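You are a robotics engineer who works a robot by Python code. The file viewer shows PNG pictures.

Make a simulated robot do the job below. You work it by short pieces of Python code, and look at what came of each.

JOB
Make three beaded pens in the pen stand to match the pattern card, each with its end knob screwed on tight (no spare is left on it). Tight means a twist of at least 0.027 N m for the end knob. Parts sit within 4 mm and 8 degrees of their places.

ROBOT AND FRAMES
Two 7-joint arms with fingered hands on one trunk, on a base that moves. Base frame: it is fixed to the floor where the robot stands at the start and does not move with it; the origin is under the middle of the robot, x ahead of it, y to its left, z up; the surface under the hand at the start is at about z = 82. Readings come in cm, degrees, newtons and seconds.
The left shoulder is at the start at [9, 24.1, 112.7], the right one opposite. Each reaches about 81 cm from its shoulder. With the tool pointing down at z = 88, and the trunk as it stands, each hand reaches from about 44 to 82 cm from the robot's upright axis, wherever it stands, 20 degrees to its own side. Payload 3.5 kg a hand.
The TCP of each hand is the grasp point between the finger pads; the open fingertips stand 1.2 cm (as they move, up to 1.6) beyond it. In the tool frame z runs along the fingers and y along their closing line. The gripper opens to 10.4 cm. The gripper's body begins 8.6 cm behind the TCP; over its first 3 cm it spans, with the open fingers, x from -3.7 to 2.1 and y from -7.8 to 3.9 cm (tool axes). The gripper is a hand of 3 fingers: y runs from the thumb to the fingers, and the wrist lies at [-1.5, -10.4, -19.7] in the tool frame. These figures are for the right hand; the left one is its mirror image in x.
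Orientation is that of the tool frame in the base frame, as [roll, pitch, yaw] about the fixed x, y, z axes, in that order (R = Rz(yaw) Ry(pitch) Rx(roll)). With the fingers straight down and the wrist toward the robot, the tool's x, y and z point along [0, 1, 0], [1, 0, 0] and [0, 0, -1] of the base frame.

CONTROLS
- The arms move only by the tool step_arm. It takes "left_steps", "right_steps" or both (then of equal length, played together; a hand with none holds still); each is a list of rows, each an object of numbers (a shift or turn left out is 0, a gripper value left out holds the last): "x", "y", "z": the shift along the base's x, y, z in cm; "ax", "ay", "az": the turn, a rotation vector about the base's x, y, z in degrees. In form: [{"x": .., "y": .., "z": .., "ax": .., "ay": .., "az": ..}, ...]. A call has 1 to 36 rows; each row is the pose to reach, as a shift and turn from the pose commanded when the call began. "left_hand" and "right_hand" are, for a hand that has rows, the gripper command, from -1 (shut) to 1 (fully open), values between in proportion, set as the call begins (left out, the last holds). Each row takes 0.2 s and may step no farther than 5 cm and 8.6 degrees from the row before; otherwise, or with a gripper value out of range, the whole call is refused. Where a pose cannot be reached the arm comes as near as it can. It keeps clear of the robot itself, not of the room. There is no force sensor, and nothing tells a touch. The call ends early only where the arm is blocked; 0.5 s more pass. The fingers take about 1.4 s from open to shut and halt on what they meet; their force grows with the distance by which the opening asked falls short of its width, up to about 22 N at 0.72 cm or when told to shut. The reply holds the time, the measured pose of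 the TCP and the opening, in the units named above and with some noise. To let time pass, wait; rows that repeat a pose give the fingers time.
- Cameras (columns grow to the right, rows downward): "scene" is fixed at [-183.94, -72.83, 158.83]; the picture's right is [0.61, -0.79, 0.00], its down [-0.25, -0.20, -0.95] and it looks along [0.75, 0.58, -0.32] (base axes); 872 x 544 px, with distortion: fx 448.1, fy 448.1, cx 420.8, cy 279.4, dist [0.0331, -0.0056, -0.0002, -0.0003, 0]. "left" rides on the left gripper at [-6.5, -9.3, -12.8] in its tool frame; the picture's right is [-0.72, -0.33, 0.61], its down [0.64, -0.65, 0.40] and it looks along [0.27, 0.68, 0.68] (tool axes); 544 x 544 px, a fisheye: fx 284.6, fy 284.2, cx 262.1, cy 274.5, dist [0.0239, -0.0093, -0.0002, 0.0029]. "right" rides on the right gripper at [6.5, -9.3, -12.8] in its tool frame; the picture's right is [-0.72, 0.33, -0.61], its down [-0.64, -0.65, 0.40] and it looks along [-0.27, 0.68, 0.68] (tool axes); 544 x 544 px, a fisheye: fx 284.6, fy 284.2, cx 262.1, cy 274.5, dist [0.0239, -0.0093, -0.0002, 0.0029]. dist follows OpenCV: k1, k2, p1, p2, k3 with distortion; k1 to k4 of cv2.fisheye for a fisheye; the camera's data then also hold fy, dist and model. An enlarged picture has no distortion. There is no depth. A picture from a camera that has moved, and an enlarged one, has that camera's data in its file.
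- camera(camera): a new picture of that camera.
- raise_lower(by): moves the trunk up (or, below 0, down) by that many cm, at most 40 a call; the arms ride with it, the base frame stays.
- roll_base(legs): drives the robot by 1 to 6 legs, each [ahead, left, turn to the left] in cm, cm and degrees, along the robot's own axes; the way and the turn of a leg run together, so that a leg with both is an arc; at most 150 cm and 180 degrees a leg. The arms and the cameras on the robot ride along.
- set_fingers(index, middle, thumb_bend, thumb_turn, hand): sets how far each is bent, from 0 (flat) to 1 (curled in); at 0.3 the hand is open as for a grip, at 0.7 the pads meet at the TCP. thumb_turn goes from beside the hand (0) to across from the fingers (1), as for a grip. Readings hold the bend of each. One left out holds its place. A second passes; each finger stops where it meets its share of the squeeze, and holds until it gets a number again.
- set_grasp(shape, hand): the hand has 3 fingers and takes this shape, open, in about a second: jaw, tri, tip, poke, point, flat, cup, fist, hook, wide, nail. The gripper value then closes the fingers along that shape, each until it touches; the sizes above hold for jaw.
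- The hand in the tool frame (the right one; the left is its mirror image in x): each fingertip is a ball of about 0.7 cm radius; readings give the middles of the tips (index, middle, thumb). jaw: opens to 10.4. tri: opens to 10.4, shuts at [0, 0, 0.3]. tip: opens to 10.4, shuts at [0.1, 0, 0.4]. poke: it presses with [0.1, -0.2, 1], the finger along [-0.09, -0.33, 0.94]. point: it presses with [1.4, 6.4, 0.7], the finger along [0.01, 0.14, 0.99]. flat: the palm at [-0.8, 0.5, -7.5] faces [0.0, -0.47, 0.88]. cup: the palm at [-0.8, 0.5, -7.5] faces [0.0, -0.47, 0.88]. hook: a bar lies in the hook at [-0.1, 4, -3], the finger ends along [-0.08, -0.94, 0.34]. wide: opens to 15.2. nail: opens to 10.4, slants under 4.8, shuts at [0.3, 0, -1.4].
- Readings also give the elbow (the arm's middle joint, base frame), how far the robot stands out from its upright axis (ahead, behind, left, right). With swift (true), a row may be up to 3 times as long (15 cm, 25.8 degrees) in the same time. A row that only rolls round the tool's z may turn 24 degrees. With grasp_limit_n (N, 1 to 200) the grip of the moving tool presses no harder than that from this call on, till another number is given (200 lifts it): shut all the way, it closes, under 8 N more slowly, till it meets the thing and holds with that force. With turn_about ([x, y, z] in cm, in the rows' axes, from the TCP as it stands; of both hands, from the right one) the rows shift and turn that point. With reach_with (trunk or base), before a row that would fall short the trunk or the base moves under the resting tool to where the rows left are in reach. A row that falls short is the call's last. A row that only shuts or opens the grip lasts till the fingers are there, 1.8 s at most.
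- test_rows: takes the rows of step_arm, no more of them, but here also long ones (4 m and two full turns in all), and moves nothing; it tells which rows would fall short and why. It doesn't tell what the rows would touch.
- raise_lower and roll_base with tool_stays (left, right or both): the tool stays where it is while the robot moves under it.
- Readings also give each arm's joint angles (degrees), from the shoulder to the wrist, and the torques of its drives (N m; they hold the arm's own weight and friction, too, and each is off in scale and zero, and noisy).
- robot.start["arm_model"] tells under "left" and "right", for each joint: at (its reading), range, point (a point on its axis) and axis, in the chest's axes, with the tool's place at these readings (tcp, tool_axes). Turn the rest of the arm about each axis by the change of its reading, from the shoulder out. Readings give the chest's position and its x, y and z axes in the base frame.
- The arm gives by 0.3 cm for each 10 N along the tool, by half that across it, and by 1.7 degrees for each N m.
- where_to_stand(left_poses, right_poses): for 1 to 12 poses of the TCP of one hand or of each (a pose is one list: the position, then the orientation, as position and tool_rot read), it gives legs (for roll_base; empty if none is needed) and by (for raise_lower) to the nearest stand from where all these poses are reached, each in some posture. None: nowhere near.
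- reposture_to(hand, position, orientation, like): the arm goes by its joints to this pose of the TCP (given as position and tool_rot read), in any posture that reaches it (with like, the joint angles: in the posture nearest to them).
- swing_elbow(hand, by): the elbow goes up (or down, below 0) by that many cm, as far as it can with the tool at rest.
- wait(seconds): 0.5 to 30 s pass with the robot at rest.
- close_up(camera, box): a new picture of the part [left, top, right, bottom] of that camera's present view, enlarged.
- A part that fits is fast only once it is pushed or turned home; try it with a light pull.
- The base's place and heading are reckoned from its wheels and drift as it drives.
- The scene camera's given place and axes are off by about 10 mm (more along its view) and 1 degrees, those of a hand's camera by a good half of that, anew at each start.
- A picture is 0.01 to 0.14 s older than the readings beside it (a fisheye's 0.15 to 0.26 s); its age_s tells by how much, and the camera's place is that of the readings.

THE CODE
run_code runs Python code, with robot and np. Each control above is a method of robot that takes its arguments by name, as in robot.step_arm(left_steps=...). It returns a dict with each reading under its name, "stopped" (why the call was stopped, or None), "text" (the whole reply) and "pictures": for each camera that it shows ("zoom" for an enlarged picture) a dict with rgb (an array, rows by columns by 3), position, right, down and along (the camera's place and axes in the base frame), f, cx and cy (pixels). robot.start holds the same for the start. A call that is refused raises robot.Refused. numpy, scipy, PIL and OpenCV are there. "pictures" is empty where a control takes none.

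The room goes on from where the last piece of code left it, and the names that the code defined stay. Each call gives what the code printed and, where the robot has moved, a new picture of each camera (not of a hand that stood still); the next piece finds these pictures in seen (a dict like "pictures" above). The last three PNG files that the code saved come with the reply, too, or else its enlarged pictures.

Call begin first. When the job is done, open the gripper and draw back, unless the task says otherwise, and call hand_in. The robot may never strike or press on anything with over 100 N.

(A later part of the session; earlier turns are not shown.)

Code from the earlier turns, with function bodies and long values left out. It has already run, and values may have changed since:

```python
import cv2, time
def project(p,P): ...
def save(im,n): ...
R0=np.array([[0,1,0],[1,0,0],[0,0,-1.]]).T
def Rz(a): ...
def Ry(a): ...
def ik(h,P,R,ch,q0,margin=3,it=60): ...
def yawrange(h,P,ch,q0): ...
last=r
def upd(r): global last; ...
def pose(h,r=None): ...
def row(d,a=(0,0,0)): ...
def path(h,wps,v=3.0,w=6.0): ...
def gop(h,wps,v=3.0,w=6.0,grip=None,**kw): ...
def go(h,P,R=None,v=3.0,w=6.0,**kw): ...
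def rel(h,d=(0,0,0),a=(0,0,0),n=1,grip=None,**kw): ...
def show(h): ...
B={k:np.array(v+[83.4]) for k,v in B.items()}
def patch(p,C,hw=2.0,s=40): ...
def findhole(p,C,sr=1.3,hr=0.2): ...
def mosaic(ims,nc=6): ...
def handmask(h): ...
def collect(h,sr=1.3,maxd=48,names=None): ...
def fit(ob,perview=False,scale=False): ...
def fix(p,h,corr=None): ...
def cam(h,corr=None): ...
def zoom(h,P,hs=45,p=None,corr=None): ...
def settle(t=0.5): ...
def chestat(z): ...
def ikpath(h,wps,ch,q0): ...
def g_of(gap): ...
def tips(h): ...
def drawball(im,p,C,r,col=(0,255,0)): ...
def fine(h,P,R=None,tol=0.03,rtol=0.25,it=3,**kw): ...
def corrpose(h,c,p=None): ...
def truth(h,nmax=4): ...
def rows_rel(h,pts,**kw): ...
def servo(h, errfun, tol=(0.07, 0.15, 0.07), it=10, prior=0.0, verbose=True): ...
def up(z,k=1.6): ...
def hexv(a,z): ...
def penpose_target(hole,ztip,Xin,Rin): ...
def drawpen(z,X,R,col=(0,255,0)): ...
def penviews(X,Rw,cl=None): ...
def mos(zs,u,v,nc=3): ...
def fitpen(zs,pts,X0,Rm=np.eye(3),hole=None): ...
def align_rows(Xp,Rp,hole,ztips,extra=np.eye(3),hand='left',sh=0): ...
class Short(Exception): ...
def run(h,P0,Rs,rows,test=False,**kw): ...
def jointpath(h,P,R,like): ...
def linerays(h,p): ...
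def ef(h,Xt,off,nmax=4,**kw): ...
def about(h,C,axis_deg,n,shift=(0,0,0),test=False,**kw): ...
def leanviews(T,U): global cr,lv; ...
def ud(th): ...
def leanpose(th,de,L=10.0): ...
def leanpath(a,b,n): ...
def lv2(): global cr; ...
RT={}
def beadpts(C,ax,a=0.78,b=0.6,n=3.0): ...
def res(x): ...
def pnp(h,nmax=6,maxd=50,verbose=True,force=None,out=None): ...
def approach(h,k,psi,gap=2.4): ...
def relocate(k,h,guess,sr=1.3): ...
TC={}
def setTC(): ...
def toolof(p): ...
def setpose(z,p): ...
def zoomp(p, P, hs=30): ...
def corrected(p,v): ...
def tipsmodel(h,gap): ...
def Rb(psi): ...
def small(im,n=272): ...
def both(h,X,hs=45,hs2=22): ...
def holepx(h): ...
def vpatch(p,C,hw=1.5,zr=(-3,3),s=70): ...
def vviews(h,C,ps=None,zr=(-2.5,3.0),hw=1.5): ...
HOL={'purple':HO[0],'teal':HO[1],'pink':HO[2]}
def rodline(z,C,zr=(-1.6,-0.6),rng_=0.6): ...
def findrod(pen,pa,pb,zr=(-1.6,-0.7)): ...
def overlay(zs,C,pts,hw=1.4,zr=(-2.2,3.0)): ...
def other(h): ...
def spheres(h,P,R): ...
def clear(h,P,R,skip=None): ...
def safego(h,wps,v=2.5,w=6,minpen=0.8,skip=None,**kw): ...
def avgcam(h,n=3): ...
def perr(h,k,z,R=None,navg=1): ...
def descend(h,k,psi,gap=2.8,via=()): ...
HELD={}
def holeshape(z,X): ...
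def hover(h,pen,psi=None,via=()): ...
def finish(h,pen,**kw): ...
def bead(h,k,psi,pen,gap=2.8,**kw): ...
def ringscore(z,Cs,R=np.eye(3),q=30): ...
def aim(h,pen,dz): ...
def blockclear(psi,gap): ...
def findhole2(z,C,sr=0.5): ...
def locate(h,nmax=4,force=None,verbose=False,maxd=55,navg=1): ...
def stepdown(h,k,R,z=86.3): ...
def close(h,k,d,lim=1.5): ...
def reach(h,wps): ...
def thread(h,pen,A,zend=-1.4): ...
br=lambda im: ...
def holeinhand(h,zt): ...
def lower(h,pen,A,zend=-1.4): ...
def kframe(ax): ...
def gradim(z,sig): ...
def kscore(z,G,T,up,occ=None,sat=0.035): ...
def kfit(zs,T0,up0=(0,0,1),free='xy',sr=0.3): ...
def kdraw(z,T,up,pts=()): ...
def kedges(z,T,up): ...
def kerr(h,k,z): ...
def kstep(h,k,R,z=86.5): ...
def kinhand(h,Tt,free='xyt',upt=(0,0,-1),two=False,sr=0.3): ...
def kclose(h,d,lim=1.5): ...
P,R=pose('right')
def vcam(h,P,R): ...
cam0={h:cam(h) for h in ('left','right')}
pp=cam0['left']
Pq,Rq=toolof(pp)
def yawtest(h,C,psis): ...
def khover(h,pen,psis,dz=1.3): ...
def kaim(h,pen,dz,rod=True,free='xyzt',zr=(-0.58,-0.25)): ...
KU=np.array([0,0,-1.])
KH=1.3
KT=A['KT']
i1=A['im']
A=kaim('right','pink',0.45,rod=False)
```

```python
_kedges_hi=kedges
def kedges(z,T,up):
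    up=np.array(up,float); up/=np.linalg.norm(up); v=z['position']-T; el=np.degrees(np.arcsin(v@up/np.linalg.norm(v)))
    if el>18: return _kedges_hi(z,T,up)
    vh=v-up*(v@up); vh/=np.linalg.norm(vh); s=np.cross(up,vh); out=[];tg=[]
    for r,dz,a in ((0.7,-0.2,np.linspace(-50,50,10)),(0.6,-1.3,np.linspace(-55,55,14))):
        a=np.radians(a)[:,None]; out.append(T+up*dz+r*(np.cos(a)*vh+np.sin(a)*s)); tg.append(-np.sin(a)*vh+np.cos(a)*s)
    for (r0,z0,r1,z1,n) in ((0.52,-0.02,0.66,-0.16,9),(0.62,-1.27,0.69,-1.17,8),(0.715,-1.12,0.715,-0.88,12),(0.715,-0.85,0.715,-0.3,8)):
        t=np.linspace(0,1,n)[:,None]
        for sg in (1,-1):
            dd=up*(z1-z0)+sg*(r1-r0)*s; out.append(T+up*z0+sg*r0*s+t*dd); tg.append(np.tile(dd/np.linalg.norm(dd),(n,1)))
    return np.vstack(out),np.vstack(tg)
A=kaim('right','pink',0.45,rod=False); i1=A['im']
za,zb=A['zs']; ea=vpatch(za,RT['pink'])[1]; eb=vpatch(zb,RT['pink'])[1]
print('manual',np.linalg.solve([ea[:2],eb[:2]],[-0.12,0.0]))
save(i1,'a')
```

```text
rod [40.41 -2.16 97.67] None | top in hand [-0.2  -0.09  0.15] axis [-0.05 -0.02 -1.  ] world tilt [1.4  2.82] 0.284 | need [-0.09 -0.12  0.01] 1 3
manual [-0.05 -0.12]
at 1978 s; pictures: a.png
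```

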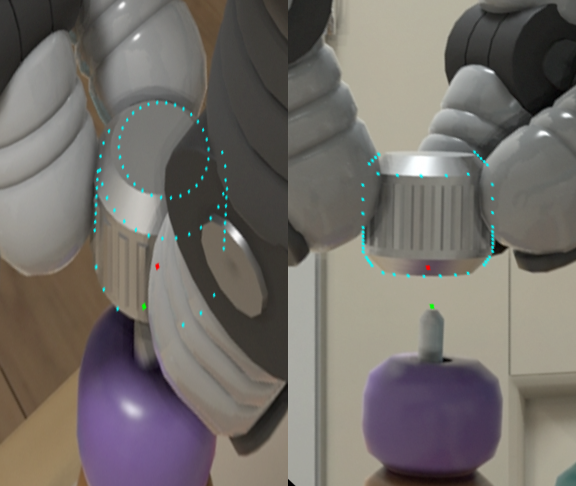

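```python
def kfit2(zs,T0,u,sr=0.15):
    za,zb=zs; Tb,_,sb=kfit([zb],T0,u,free='xyz',sr=sr)
    Ta,_,sa=kfit([za],np.r_[T0[:2],Tb[2]],u,free='xy',sr=sr+0.075)
    ns=[]
    for z,T in ((za,Ta),(zb,Tb)):
        d=T-z['position']; n=np.array([d[1],-d[0]]); ns.append(n/np.linalg.norm(n))
    xy=np.linalg.solve(ns,[ns[0]@Ta[:2],ns[1]@Tb[:2]])
    db=Tb-zb['position']; zz=zb['position'][2]+db[2]*np.linalg.norm(xy-zb['position'][:2])/np.linalg.norm(db[:2])
    return np.r_[xy,zz],(Ta,Tb),(sa,sb)
def kaim(h,pen,dz,rod=True,zr=(-0.58,-0.25)):
    pa=locate(h,navg=3); pb=locate(other(h),navg=2); P,R=toolof(pa); C=RT[pen]
    T0=P+R@KT; M=(T0+C)/2-[0,0,0.3]; u=R@KU
    za=zoomp(pa,M,42); zb=zoomp(pb,M,int(np.clip(800/np.linalg.norm(M-pb['position']),20,45))); zs=(za,zb); q=None; X=C
    if rod:
        o=[rodline(z,C,r_,0.5) for z,r_ in zip(zs,(zr,(-0.52,-0.25)))]; xy=np.linalg.solve([n[:2] for _,n,_,_ in o],[n[:2]@Y[:2] for Y,n,_,_ in o]); X=np.r_[xy,97.67]; q=[round(float(a[2]-a[3]),1) for a in o]
    T,Ts,sc=kfit2(zs,T0,u); Bw=T-KH*u; d=X+[0,0,dz]-Bw
    print('rod',X,q,'| top in hand',R.T@(T-P),sc,'| need',d,len(pa['seen']),len(pb['seen']))
    im=np.hstack([vpatch(kdraw(z,t,u,[(X,(0,255,0)),(Bw,(255,0,0))]),C,1.6,(-2.0,3.4),90)[0] for z,t in zip(zs,Ts)])
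    return dict(d=d,X=X,T=T,u=u,im=im,dz=dz,KT=R.T@(T-P),zs=zs)
KT=np.array([-0.17,0.03,0.18])
rel('right',[-0.04,-0.08,-0.2],n=2); settle(); A=kaim('right','pink',0.25,rod=False); save(A['im'],'a')
```

```text
rod [40.41 -2.16 97.67] None | top in hand [-0.12 -0.03  0.19] (np.float64(0.337), np.float64(0.316)) | need [0.05 0.04 0.1 ] 1 3
at 1979 s; pictures: scene, a.png
```

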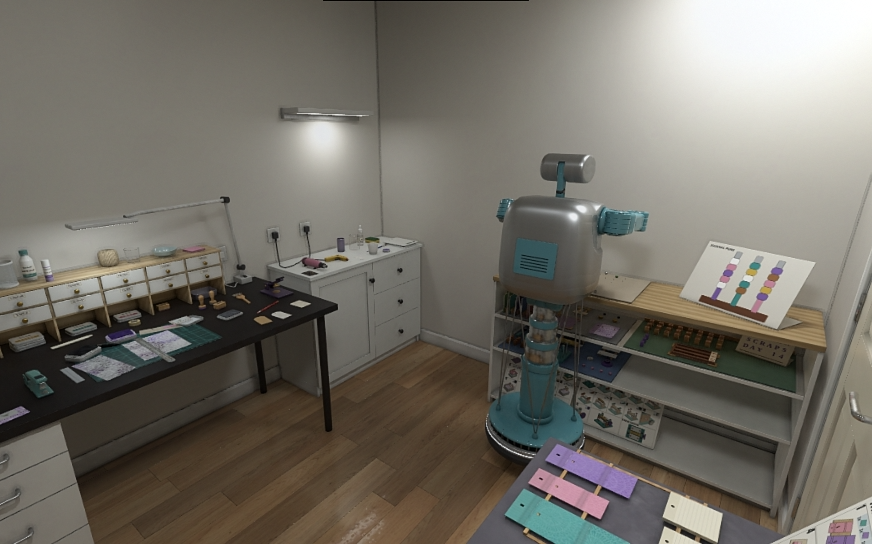

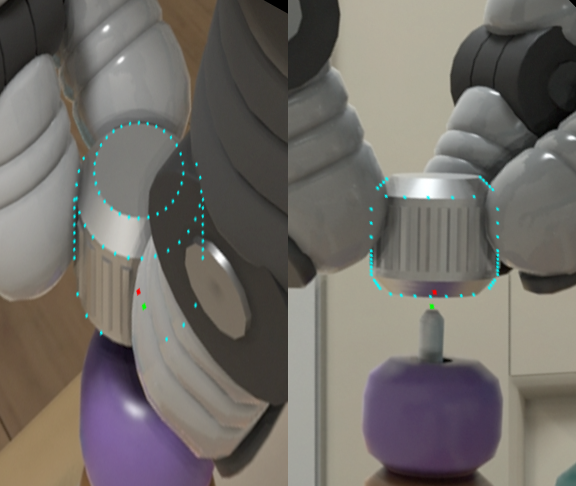

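```python
def beadedge(z,C,side=-1):
    # lateral place of the top bead's widest point in the vertical plane through C
    im,e,ss,zs=vpatch(z,C,1.3,(-1.55,-0.95),100); g=cv2.GaussianBlur(im.astype(np.float32),(0,0),1.0)
    gr=np.sqrt((np.gradient(g,axis=1)**2).sum(2)); pr=np.median(gr,axis=0); m=(np.abs(ss*side-0.78)<0.25)
    i=np.argmax(pr*m); return ss[i],pr[i]
za,zb=A['zs']; C=RT['pink']; print(beadedge(za,C),beadedge(zb,C),beadedge(zb,C,1))
rel('right',[0,0,1.1],n=3); settle(); A=kaim('right','pink',1.3); za,zb=A['zs']; print(beadedge(za,A['X']),beadedge(za,A['X'],1),beadedge(zb,A['X']),beadedge(zb,A['X'],1)); save(A['im'],'a')
```

```text
(np.float64(-0.715), np.float32(17.155346)) (np.float64(-0.755), np.float32(17.801311)) (np.float64(0.775), np.float32(27.930613))
rod [40.43 -2.12 97.67] [5.4, 2.8] | top in hand [-0.11 -0.02  0.19] (np.float64(0.297), np.float64(0.306)) | need [-0.04  0.03 -0.04] 1 3
(np.float64(-0.775), np.float32(13.937157)) (np.float64(0.785), np.float32(25.128607)) (np.float64(-0.755), np.float32(16.78179)) (np.float64(0.775), np.float32(26.53553))
at 1980 s; pictures: scene, right, a.png
```

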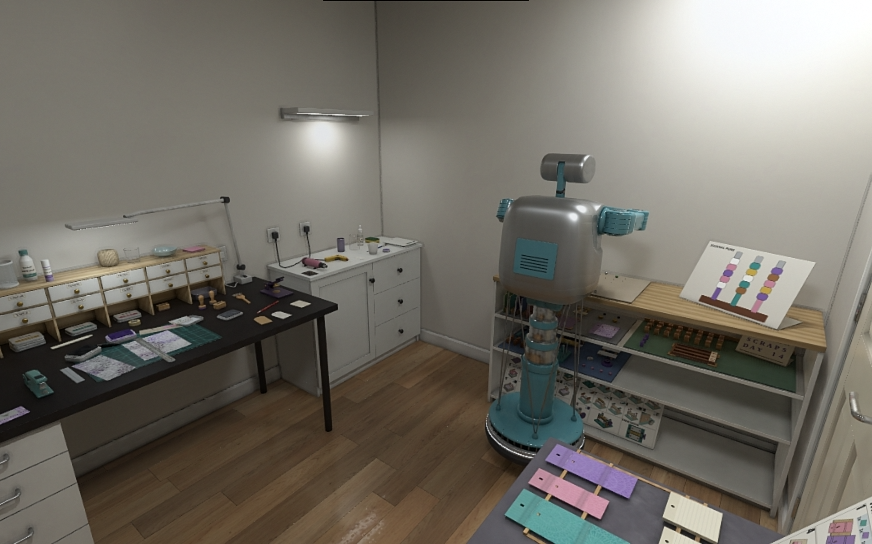

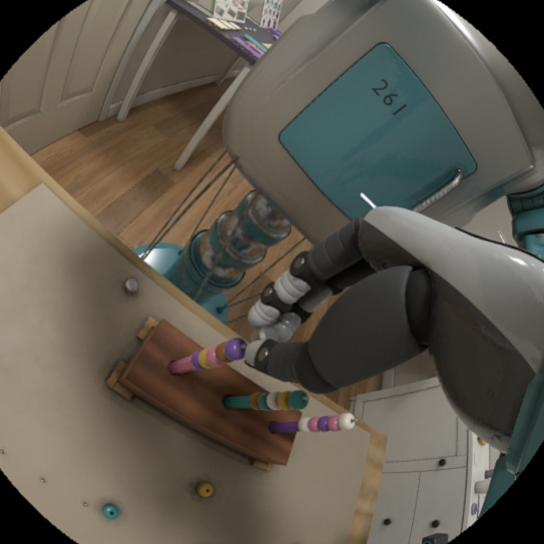

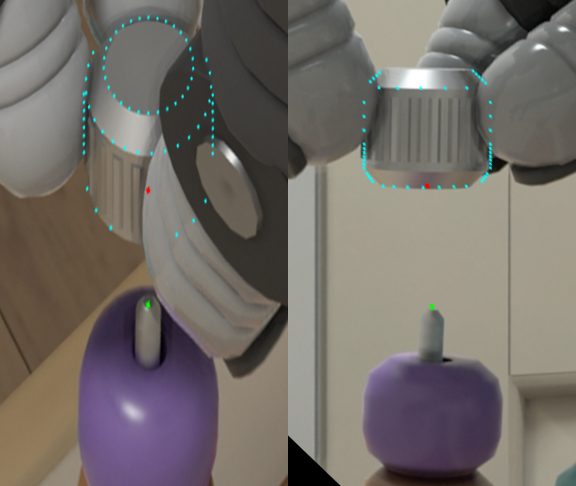

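```python
def kaim(h,pen,dz,rod=True,zr=(-0.58,-0.25)):
    pa=locate(h,navg=3); pb=locate(other(h),navg=2); P,R=toolof(pa); C=RT[pen]
    T0=P+R@KT; M=(T0+C)/2-[0,0,0.4]; u=R@KU; sd=-1 if h=='right' else 1
    za=zoomp(pa,M,42); zb=zoomp(pb,M,int(np.clip(800/np.linalg.norm(M-pb['position']),20,45))); zs=(za,zb); q=None
    if rod:
        o=[rodline(z,C,r_,0.5) for z,r_ in zip(zs,(zr,(-0.52,-0.25)))]; xy=np.linalg.solve([n[:2] for _,n,_,_ in o],[n[:2]@Y[:2] for Y,n,_,_ in o]); X=np.r_[xy,97.67]; q=[round(float(a[2]-a[3]),1) for a in o]
        BE[pen]=(beadedge(za,X,sd)[0],beadedge(zb,X,1)[0])
    else:
        es=[vpatch(z,C)[1][:2] for z in zs]; off=np.array([beadedge(za,C,sd)[0],beadedge(zb,C,1)[0]])-BE[pen]; X=C+np.r_[np.linalg.solve(es,off),0]; q=off
    T,Ts,sc=kfit2(zs,T0,u); Bw=T-KH*u; d=X+[0,0,dz]-Bw
    print('rod',X,q,'| top in hand',R.T@(T-P),np.array(sc),'| need',d,len(pa['seen']),len(pb['seen']))
    im=np.hstack([vpatch(kdraw(z,t,u,[(X,(0,255,0)),(Bw,(255,0,0))]),C,1.6,(-2.0,3.4),90)[0] for z,t in zip(zs,Ts)])
    return dict(d=d,X=X,T=T,u=u,im=im,dz=dz,KT=R.T@(T-P),zs=zs)
BE={'pink':(-0.775,0.775)}; RT['pink']=A['X']; KT=np.array([-0.13,0,0.19])
def kapproach(h,pen,A):
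    for i in range(8):
        if A['dz']<0.3 and np.linalg.norm(A['d'][:2])<=0.06: return A
        dz=0.55 if A['dz']>1 else (0.28 if A['dz']>0.5 else max(A['dz']-0.03,0.15))
        g=0.8 if np.linalg.norm(A['d'][:2])>0.2 else 0.5
        rel(h,A['d']*[g,g,0.8]+[0,0,dz-A['dz']],n=3); settle(); A=kaim(h,pen,dz,rod=False)
        if np.linalg.norm(A['d'])>0.7: save(A['im'],'a'); raise Short()
    print('not converged'); return A
A=kapproach('right','pink',A); save(A['im'],'a')
```

```text
rod [40.44 -2.1  97.67] [0.02 0.  ] | top in hand [-0.11 -0.04  0.14] [0.33 0.3 ] | need [ 0.04  0.14 -0.09] 1 3
rod [40.43 -2.13 97.67] [-0.01  0.  ] | top in hand [-0.11 -0.04  0.2 ] [0.3  0.32] | need [0.03 0.06 0.01] 1 3
rod [40.41 -2.18 97.67] [-0.06  0.  ] | top in hand [-0.11 -0.03  0.28] [0.33 0.32] | need [0.07 0.01 0.11] 1 3
rod [40.43 -2.11 97.67] [0.01 0.  ] | top in hand [-0.07 -0.06  0.15] [0.3  0.32] | need [-0.06  0.04  0.07] 1 3
rod [40.43 -2.13 97.67] [-0.01  0.  ] | top in hand [-0.12 -0.03  0.28] [0.34 0.32] | need [ 0.02  0.04 -0.06] 1 3
at 1987 s; pictures: scene, right, a.png
```

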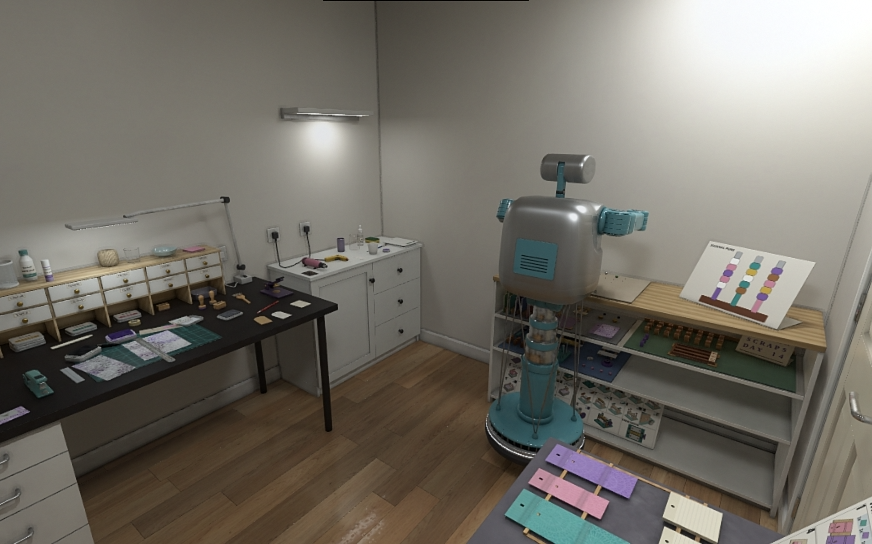

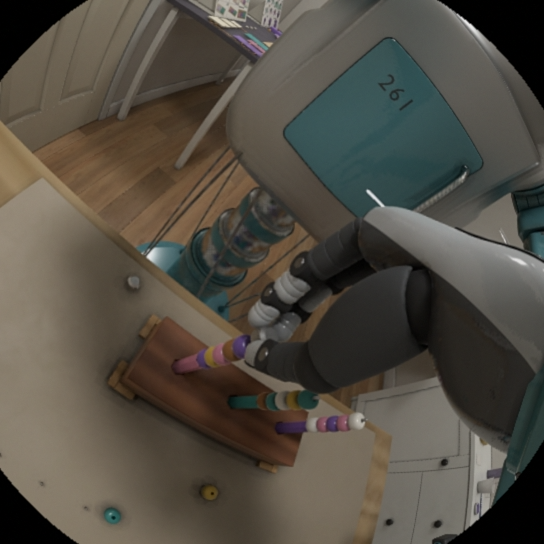

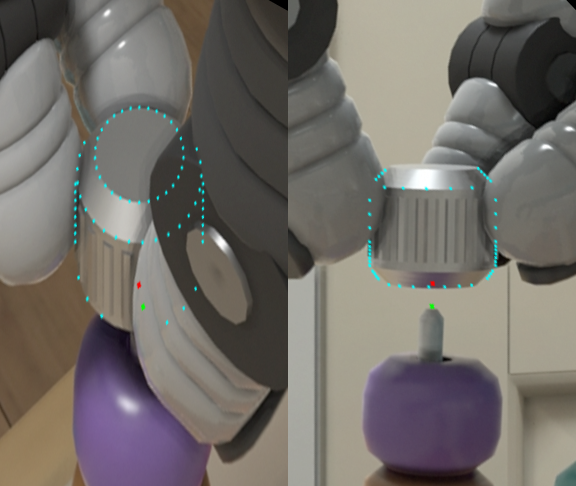

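```python
def kslip(h):
    o=kinhand(h,KT,free='xy',sr=0.225); return o[0]
def side(h,pen,T0=None,hw=1.6,zr=(-2.0,2.4),fit=True):
    pb=locate(other(h),navg=2); C=RT[pen]; zb=zoomp(pb,C+[0,0,0.2],int(np.clip(750/np.linalg.norm(C-pb['position']),20,45)))
    if T0 is None: P,R=pose(h); T0=P+R@KT
    if not fit: return None,0,vpatch(zb,C,hw,zr,90)[0]
    T,u,sc=kfit([zb],T0,free='xyz',sr=0.225); db=T-zb['position']; T=zb['position']+db*np.linalg.norm(T0[:2]-zb['position'][:2])/np.linalg.norm(db[:2])
    return T,sc,vpatch(kdraw(zb,T,u),C,hw,zr,90)[0]
s0=kslip('right'); ims=[]
for i in range(5):
    rel('right',[0,0,-0.25 if i==0 else -0.1],n=2); settle()
    T,sc,im=side('right','pink'); s=kslip('right'); ims.append(im)
    print(i,'bottom-rodtop',round(T[2]-KH-97.67,2),sc,'slip',s-s0,'tq',last['right_joint torques'])
    if np.linalg.norm(s-s0)>0.05: break
save(np.hstack(ims),'a')
```

```text
0 bottom-rodtop 0.06 0.2 slip [-0.01  0.02  0.  ] tq [12.07, -0.2, 6.87, 0.94, 0.77, -0.15, 0.03]
1 bottom-rodtop -0.04 0.211 slip [-0.01  0.02 -0.  ] tq [11.88, -0.31, 6.38, 1.23, 0.79, -0.19, 0.08]
2 bottom-rodtop -0.03 0.204 slip [-0.    0.04  0.  ] tq [12.3, -0.6, 6.88, 1.42, 0.7, -0.2, 0.0]
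3 bottom-rodtop -0.13 0.219 slip [-0.02  0.05  0.  ] tq [12.02, 0.01, 5.97, 1.26, 0.67, -0.29, 0.03]
at 1992 s; pictures: scene, right, a.png
```

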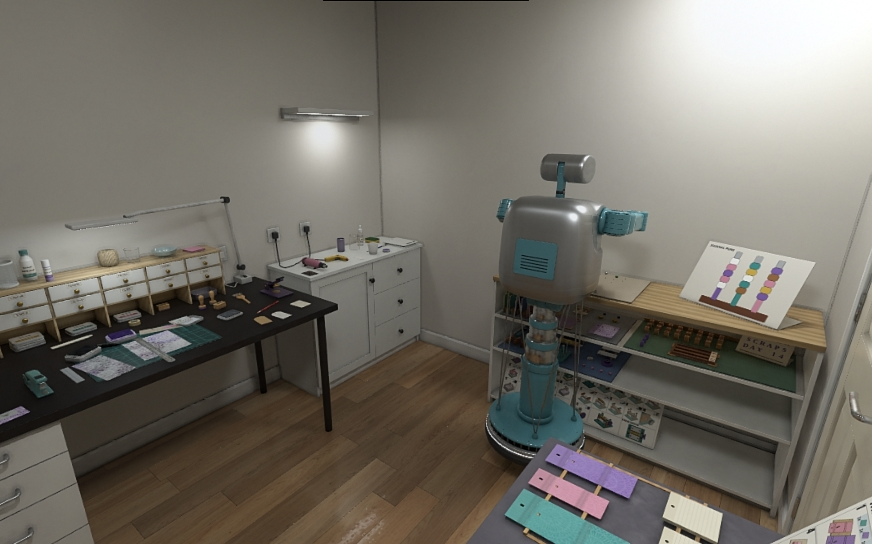

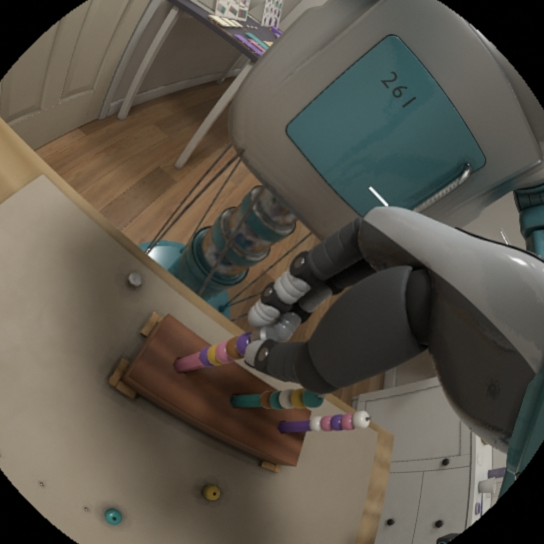

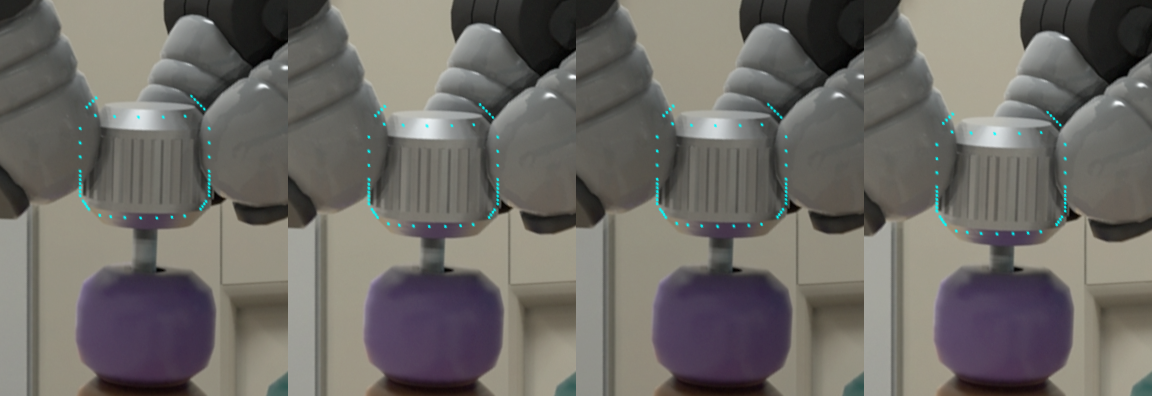

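```python
def kturn(h,deg,shift=(0,0,0),step=7.5,**kw):
    P,R=pose(h); n=int(np.ceil(abs(deg)/step)); C=P+R@KT
    t=about(h,C,[0,0,deg],n,shift,test=True)
    if not t.startswith('every'): print(t); raise Short()
    r=about(h,C,[0,0,deg],n,shift,**kw)
    if r['stopped']: print(r['text']); raise Short()
def psi_of(h):
    R=pose(h)[1]; return round(float(np.degrees(np.arctan2(R[1,1],R[0,1]))),1)
def look(h,pen,hw=1.9):
    pb=cam(other(h)) if FB is None else FB; C=np.r_[HOL[pen][:2],97.67]; zb=zoomp(pb,C+[0,0,0.0],int(np.clip(800/np.linalg.norm(C-pb['position']),20,48)))
    im=vpatch(zb,C,hw,(-2.2,2.0),75)[0].copy()
    for zz in np.arange(-2,2.01,0.5): r=int(round((2.0-zz)*75)); cv2.line(im,(0,r),(10 if zz==0 else 5,r),(255,255,0),1)
    cv2.putText(im,str(psi_of(h)),(12,14),0,0.45,(255,255,0),1); return im
FB=locate('left',navg=5)
rel('right',grip=-1,grasp_limit_n=3); settle(); ims=[look('right','pink')]; print(kslip('right')-s0,last['right_finger_gap'])
for i in range(3):
    kturn('right',-30,[0.06,-0.11,-0.02]); settle(); ims.append(look('right','pink')); print(psi_of('right'),pose('right')[0],'slip',kslip('right')-s0,last['right_finger_gap'],last['right_joint torques'])
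save(np.hstack(ims),'a')
```

```text
[-0.02  0.06  0.  ] 0.76
149.7 [40.44 -2.3  98.88] slip [-0.05  0.07  0.  ] 0.75 [11.24, -0.52, 7.26, 1.34, 0.83, -0.08, -0.02]
119.9 [40.55 -2.33 98.89] slip [-0.08  0.06  0.  ] 0.47 [10.27, -0.24, 7.24, 1.36, 0.57, 0.01, -0.01]
89.8 [40.68 -2.34 98.83] slip [-0.12  0.06  0.  ] 0.73 [10.25, 0.04, 8.32, 0.99, 0.41, 0.26, 0.02]
at 1998 s; pictures: scene, right, a.png
```

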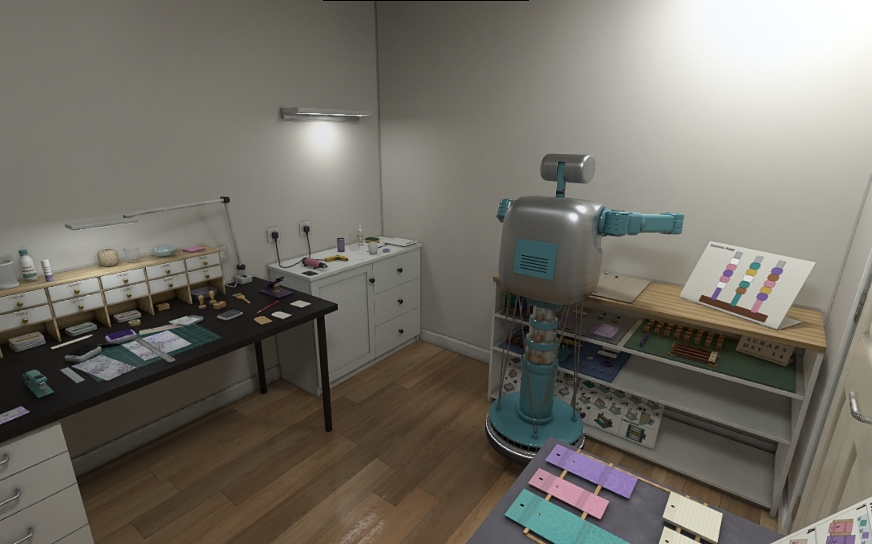

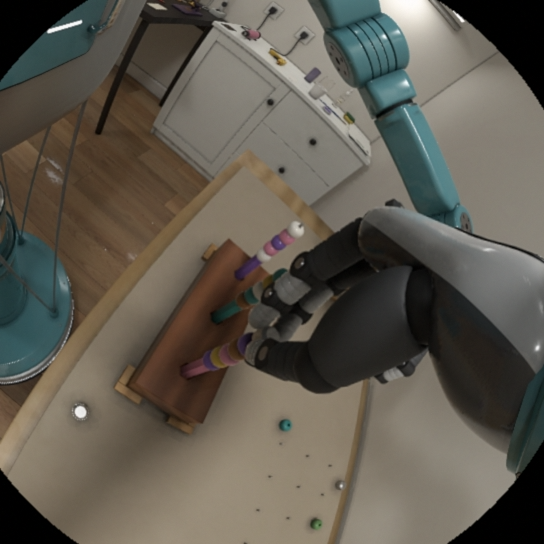

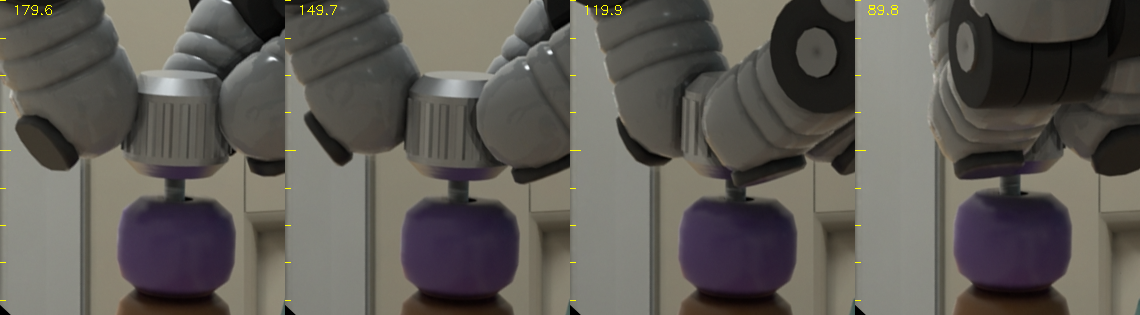

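```python
ims=[]
for i in range(4):
    KT=np.r_[kslip('right')[:2],0.19]
    kturn('right',-40,[0,0,-0.03]); settle(); ims.append(look('right','pink')); print(psi_of('right'),pose('right')[0],'slip',kslip('right')-s0,last['right_finger_gap'],last['right_joint torques'])
    if np.linalg.norm(kslip('right')-s0)>0.3: break
save(np.hstack(ims),'a'); save(kinhand('right',KT,free='xyt')[3],'b')
```

```text
49.9 [40.75 -2.3  98.85] slip [-0.14  0.05 -0.  ] 0.71 [9.98, 0.04, 7.17, 1.27, -0.33, 0.23, -0.07]
9.5 [40.77 -2.11 98.86] slip [-0.16  0.06 -0.  ] 0.71 [10.06, 0.21, 7.13, 1.74, -0.65, -0.01, -0.04]
-30.3 [40.95 -2.1  98.76] slip [-0.18  0.12  0.  ] 0.71 [9.34, 0.69, 7.07, 0.7, -0.5, -0.22, -0.02]
-70.2 [41.21 -2.12 98.63] slip [-0.22  0.17  0.  ] 0.71 [10.78, 0.78, 6.69, 0.79, -0.24, -0.4, 0.01]
at 2007 s; pictures: scene, right, a.png, b.png
```

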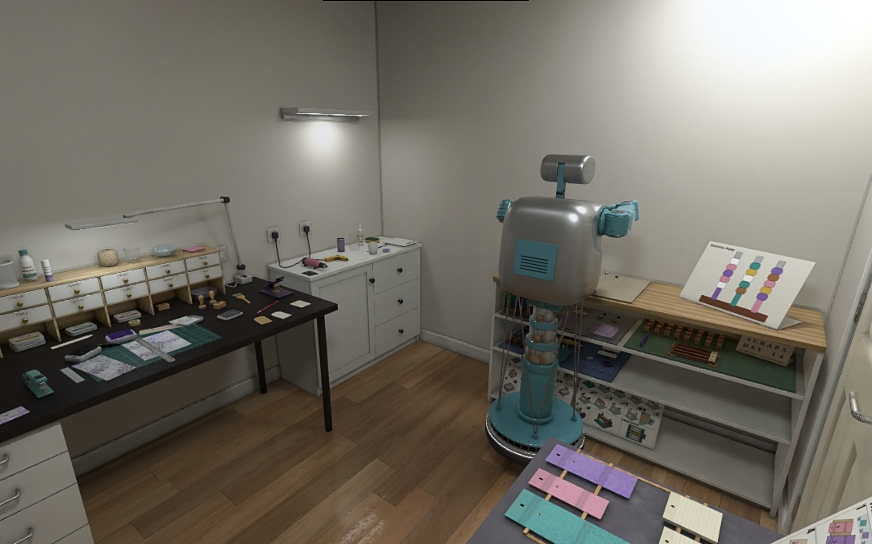

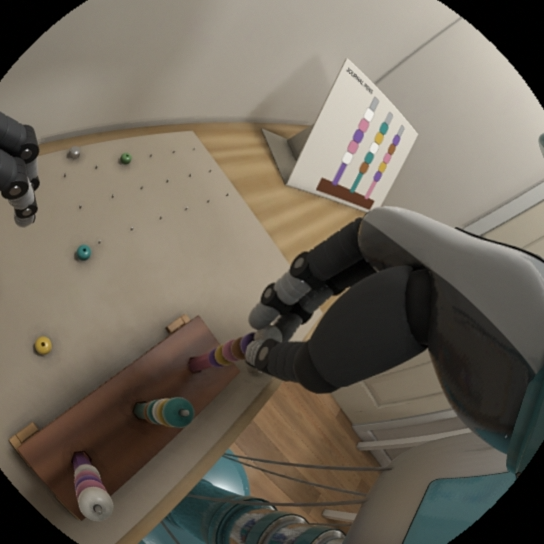

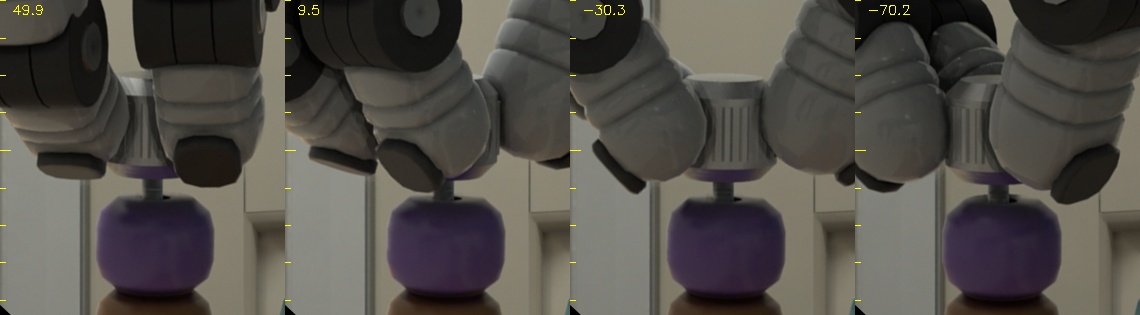

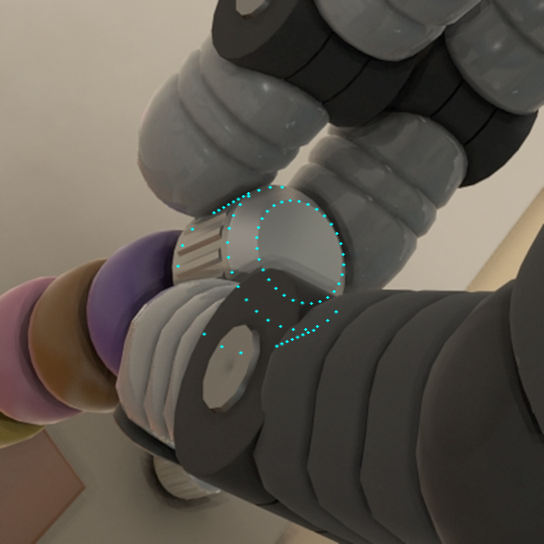

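```python
i0=look('right','pink'); rel('right',[0,0,0.4],n=4); settle(); i1=look('right','pink'); print(kslip('right')-s0)
rel('right',[0,0,-0.3],n=3); settle(); i2=look('right','pink'); print(kslip('right')-s0)
save(cv2.resize(np.hstack([i0,i1,i2]),None,fx=1.5,fy=1.5),'a')
```

```text
[-0.17  0.18  0.  ]
[-0.17  0.23  0.  ]
at 2010 s; pictures: scene, a.png
```

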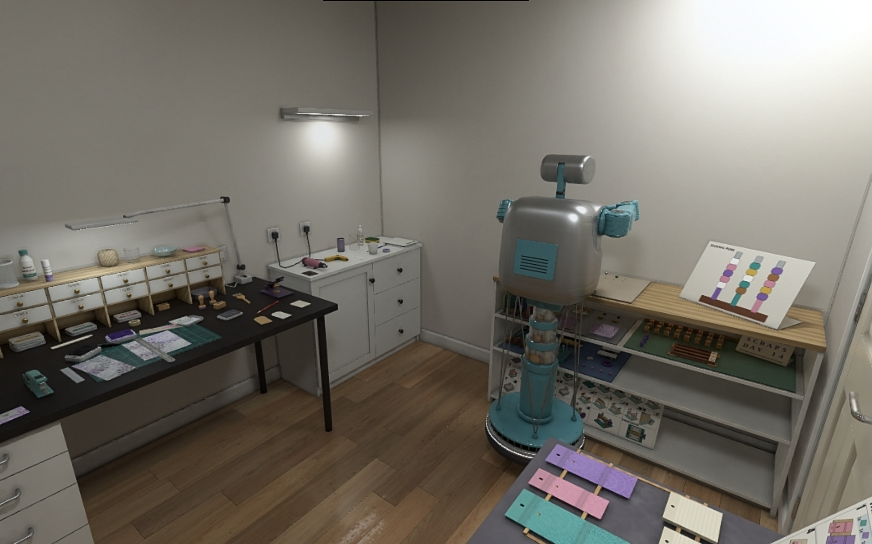

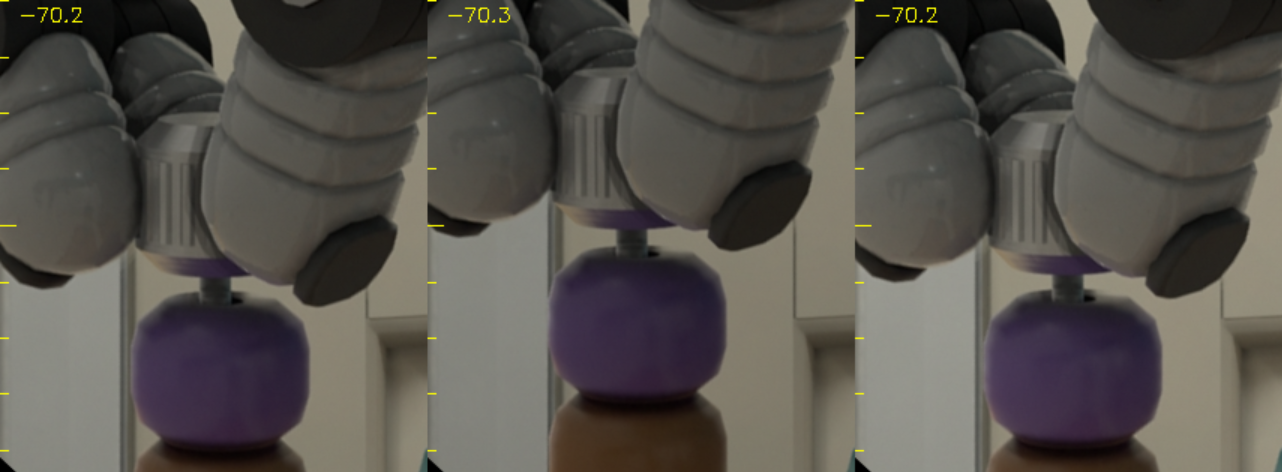

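```python
KG={'right':np.array([-0.12,0.0,-0.08]),'left':np.array([0.08,0.0,-0.08])}
KP={'pink':np.array([40.9,-2.3,98.6])}
def kfind(h,pen,sr=0.6):
    pa=locate(h,navg=3); pb=locate(other(h),navg=2); T0=KP[pen]
    za=zoomp(pa,T0-[0,0,0.6],42); zb=zoomp(pb,T0-[0,0,0.8],int(np.clip(800/np.linalg.norm(T0-pb['position']),20,45)))
    Tb,_,sb=kfit([zb],T0,free='xyz',sr=sr); Ta,_,sa=kfit([za],np.r_[T0[:2],Tb[2]],free='xy',sr=sr+0.15); ns=[]
    for z,T in ((za,Ta),(zb,Tb)):
        d=T-z['position']; n=np.array([d[1],-d[0]]); ns.append(n/np.linalg.norm(n))
    xy=np.linalg.solve(ns,[ns[0]@Ta[:2],ns[1]@Tb[:2]]); db=Tb-zb['position']; T=np.r_[xy,zb['position'][2]+db[2]*np.linalg.norm(xy-zb['position'][:2])/np.linalg.norm(db[:2])]
    P,R=toolof(pa); C=np.r_[HOL[pen][:2],97.67]; u=np.array([0,0,1.])
    im=np.hstack([vpatch(kdraw(z,t,u),C,1.9,(-2.2,2.0),75)[0] for z,t in ((za,Ta),(zb,Tb))])
    print('knob',T,'ray miss',round(float(np.linalg.norm(Ta[:2]-xy)),2),round(sa,2),round(sb,2))
    return T,P,R,im,min(sa,sb)
def windback(h,pen,psi_from,psi_to,up=1.5):
    rel(h,grip=g_of(2.8)); settle(); rel(h,[0,0,up],n=2); P,R=pose(h); C=np.r_[HOL[pen][:2],KP[pen][2]+up]
    ps=np.linspace(psi_from,psi_to,int(abs(psi_to-psi_from)/8)+2)[1:]
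    safego(h,[(C-Rb(p)@KG[h],Rb(p)) for p in ps],w=8.5,skip=pen); settle()
windback('right','pink',-70,180); HELD.pop('right',None)
T,P,R,im,sc=kfind('right','pink'); show('right'); save(im,'a')
```

```text
right hand would fall short: row 24, 25, 26, 27, 28, 29, 30, 31, 32 (row 24: joint 2, 3, 7 at its end (1 is at the shoulder); short by 0.2 cm and 126.0 degrees; another posture of the arm reaches the last pose; with reach_with the robot looks for a place from which the rows are in reach)
right fingertips at the last pose, as now bent (base frame): [[38.5, -3.7, 99.6], [38.5, -2.0, 99.6], [42.8, -2.9, 99.7]]
Traceback (most recent call last):
  File "code152", line 18, in <module>
    windback('right','pink',-70,180); HELD.pop('right',None)
    ~~~~~~~~^^^^^^^^^^^^^^^^^^^^^^^^
  File "code152", line 17, in windback
    safego(h,[(C-Rb(p)@KG[h],Rb(p)) for p in ps],w=8.5,skip=pen); settle()
    ~~~~~~^^^^^^^^^^^^^^^^^^^^^^^^^^^^^^^^^^^^^^^^^^^^^^^^^^^^^^
  File "code85", line 25, in safego
    if not t.startswith('every'): print(t); raise Short()
                                            ^^^^^^^^^^^^^
Short
at 2013 s; pictures: scene, right
```

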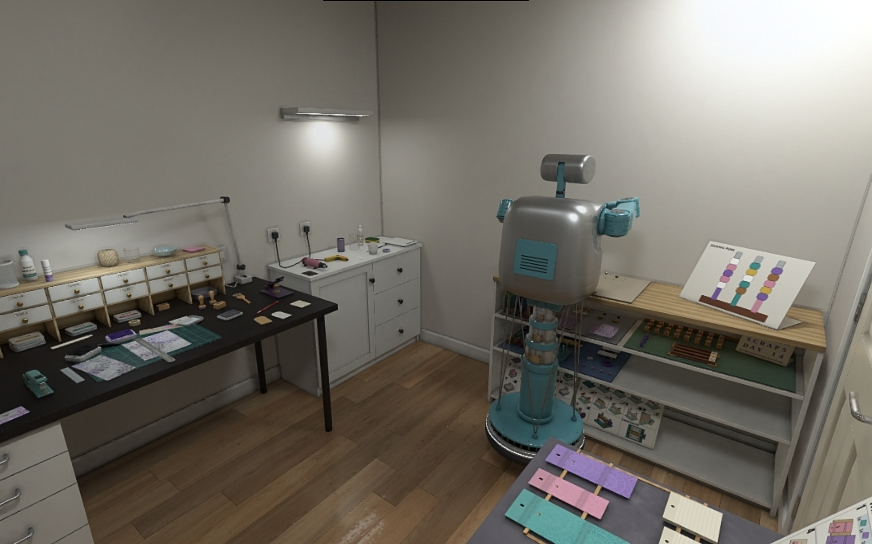

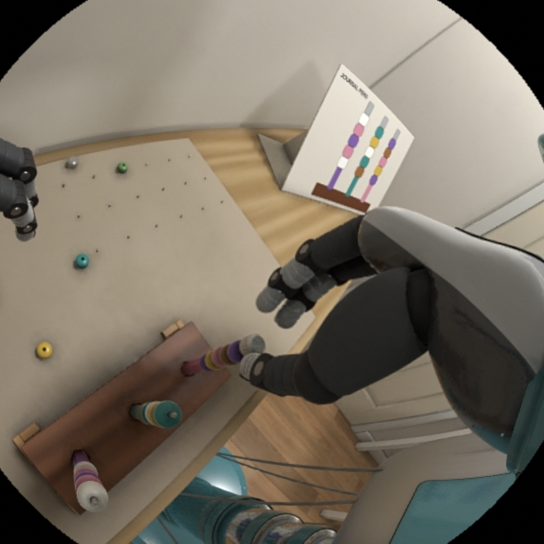

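```python
def spin(h,C,psi_from,psi_to,G,skip=None,step=8,dz=0.0):
    n=int(abs(psi_to-psi_from)/step)+1; ps=np.linspace(psi_from,psi_to,n+1)[1:]; zs=np.linspace(0,dz,n+1)[1:]
    m=int(np.ceil(abs(psi_to-psi_from)/140))
    for idx in np.array_split(np.arange(n),m):
        safego(h,[(C+[0,0,zs[i]]-Rb(ps[i])@G,Rb(ps[i])) for i in idx],w=8.55,skip=skip)
    settle()
def windback(h,pen,psi_from,psi_to,up=1.5,lift=True):
    if lift: rel(h,grip=g_of(2.8)); settle(); rel(h,[0,0,up],n=2)
    spin(h,np.r_[HOL[pen][:2],KP[pen][2]+up],psi_from,psi_to,KG[h],skip=pen)
windback('right','pink',-70,180,lift=False); HELD.pop('right',None)
T,P,R,im,sc=kfind('right','pink'); show('right'); save(im,'a')
```

```text
knob [40.89 -2.23 98.66] ray miss 0.16 0.34 0.37
right [40.71, -2.82, 99.96] [179.9, -0.1, -90.4] gap 2.59 q [97.4, 5.7, -101.3, 68.7, 128.2, -98.0, -117.9] chest [3.63, -0.14, 124.08] t 2020.5
at 2021 s; pictures: scene, right, a.png
```

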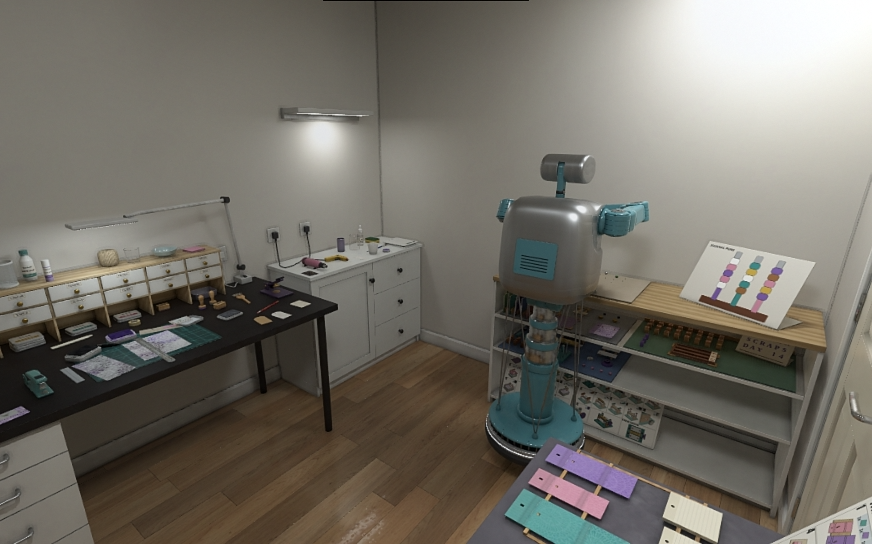

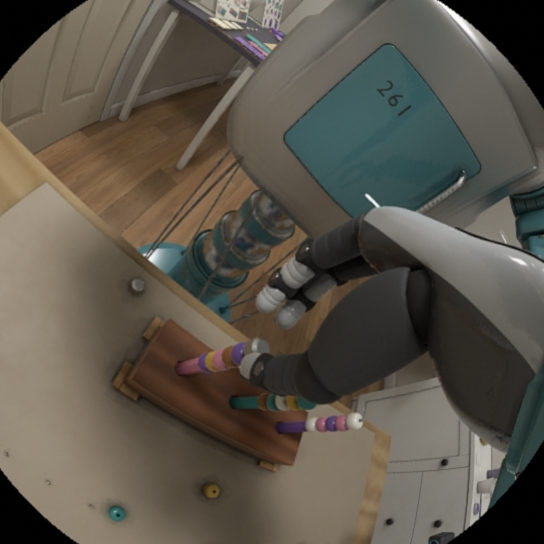

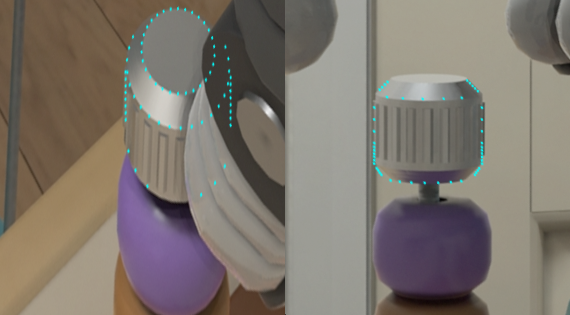

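```python
def grab(h,pen,T,P,R,lim):
    KP[pen]=T; d=T-(P+R@KG[h])
    rel(h,[d[0],d[1],0],n=2); rel(h,[0,0,d[2]],n=3); settle()
    rel(h,grip=g_of(1.7),grasp_limit_n=1.5); settle(); rel(h,grip=-1,grasp_limit_n=1.5); settle(); rel(h,grip=-1,grasp_limit_n=lim); settle()
def hs(h):
    o=kinhand(h,KG[h],free='xy',sr=0.375); return o
def stroke(h,pen,psi0,psi1,nseg=4,lift=0.2):
    C=np.r_[HOL[pen][:2],KP[pen][2]+lift]; ims=[look(h,pen)]; o0=hs(h); hi=[small(o0[3],285)]; print('in hand',o0[0],o0[2],last[h+'_finger_gap'])
    go(h,C-Rb(psi0)@KG[h],Rb(psi0),v=0.2); ps=np.linspace(psi0,psi1,nseg+1)
    for a,b in zip(ps[:-1],ps[1:]):
        spin(h,C,a,b,KG[h],skip=pen); ims.append(look(h,pen)); o=hs(h); hi.append(small(o[3],285)); print(psi_of(h),pose(h)[0],'in hand',o[0],o[2],last[h+'_finger_gap'],last[h+'_joint torques'][4:])
        if np.linalg.norm(o[0]-o0[0])>0.35: print('knob moved in hand'); break
    rel(h,[0,0,-lift],n=2); save(np.vstack([np.hstack(ims),np.hstack(hi)]),'a'); return psi_of(h)
grab('right','pink',T,P,R,3.5)
ps=stroke('right','pink',180,-70)
```

```text
in hand [-0.33 -0.03 -0.08] 0.259 0.74
117.5 [40.41 -2.68 98.7 ] in hand [-0.36  0.05 -0.08] 0.19 0.61 [0.73, 0.03, -0.06]
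55.2 [40.72 -2.74 98.9 ] in hand [-0.32 -0.12 -0.08] 0.387 0.61 [-0.14, 0.24, 0.0]
-7.4 [40.9  -2.63 98.63] in hand [-0.31 -0.12 -0.08] 0.406 0.61 [-0.67, -0.21, -0.01]
-70.1 [40.63 -2.59 98.76] in hand [-0.31 -0.12 -0.08] 0.325 0.61 [-0.17, -0.31, 0.04]
at 2039 s; pictures: scene, right, a.png
```

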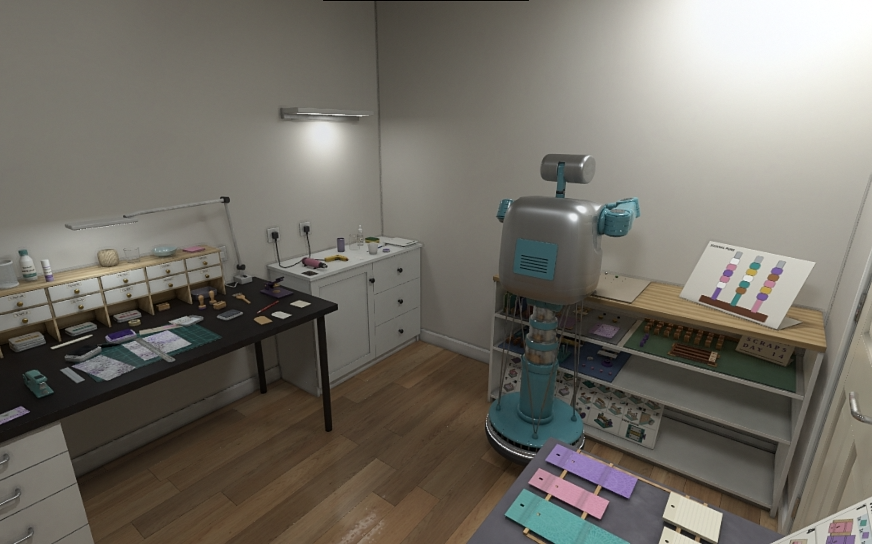

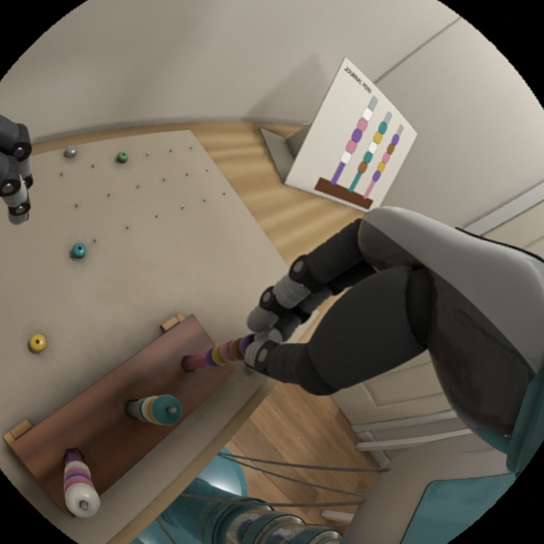

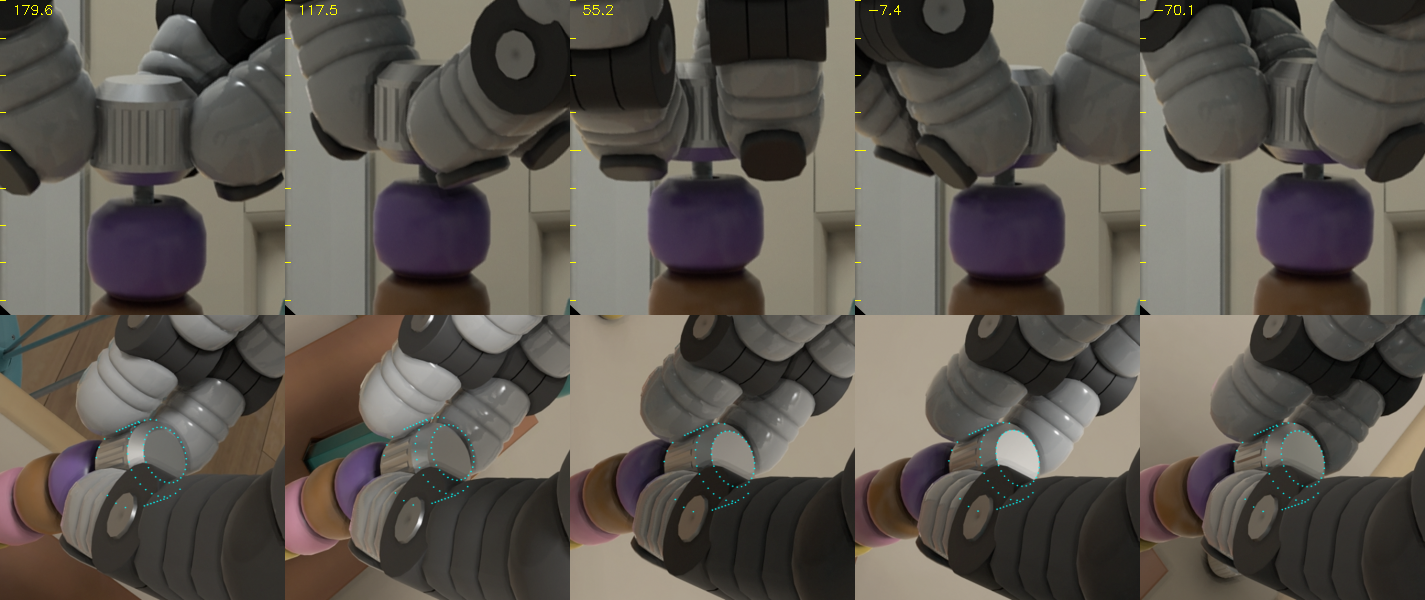

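```python
KG['right']=np.array([-0.2,-0.05,-0.08])
def gapview(h,pen):
    C=np.r_[KP[pen][:2],97.3]; zb=zoomp(FB,C,int(np.clip(480/np.linalg.norm(C-FB['position']),14,40)))
    return vpatch(zb,C,1.1,(-1.5,1.6),150)[0]
windback('right','pink',ps,180)
T,P,R,im,sc=kfind('right','pink'); KP['pink']=T; GV=[gapview('right','pink')]; save(np.hstack(GV),'a')
```

```text
knob [40.38 -2.39 98.63] ray miss 0.1 0.5 0.44
at 2050 s; pictures: scene, right, a.png
```

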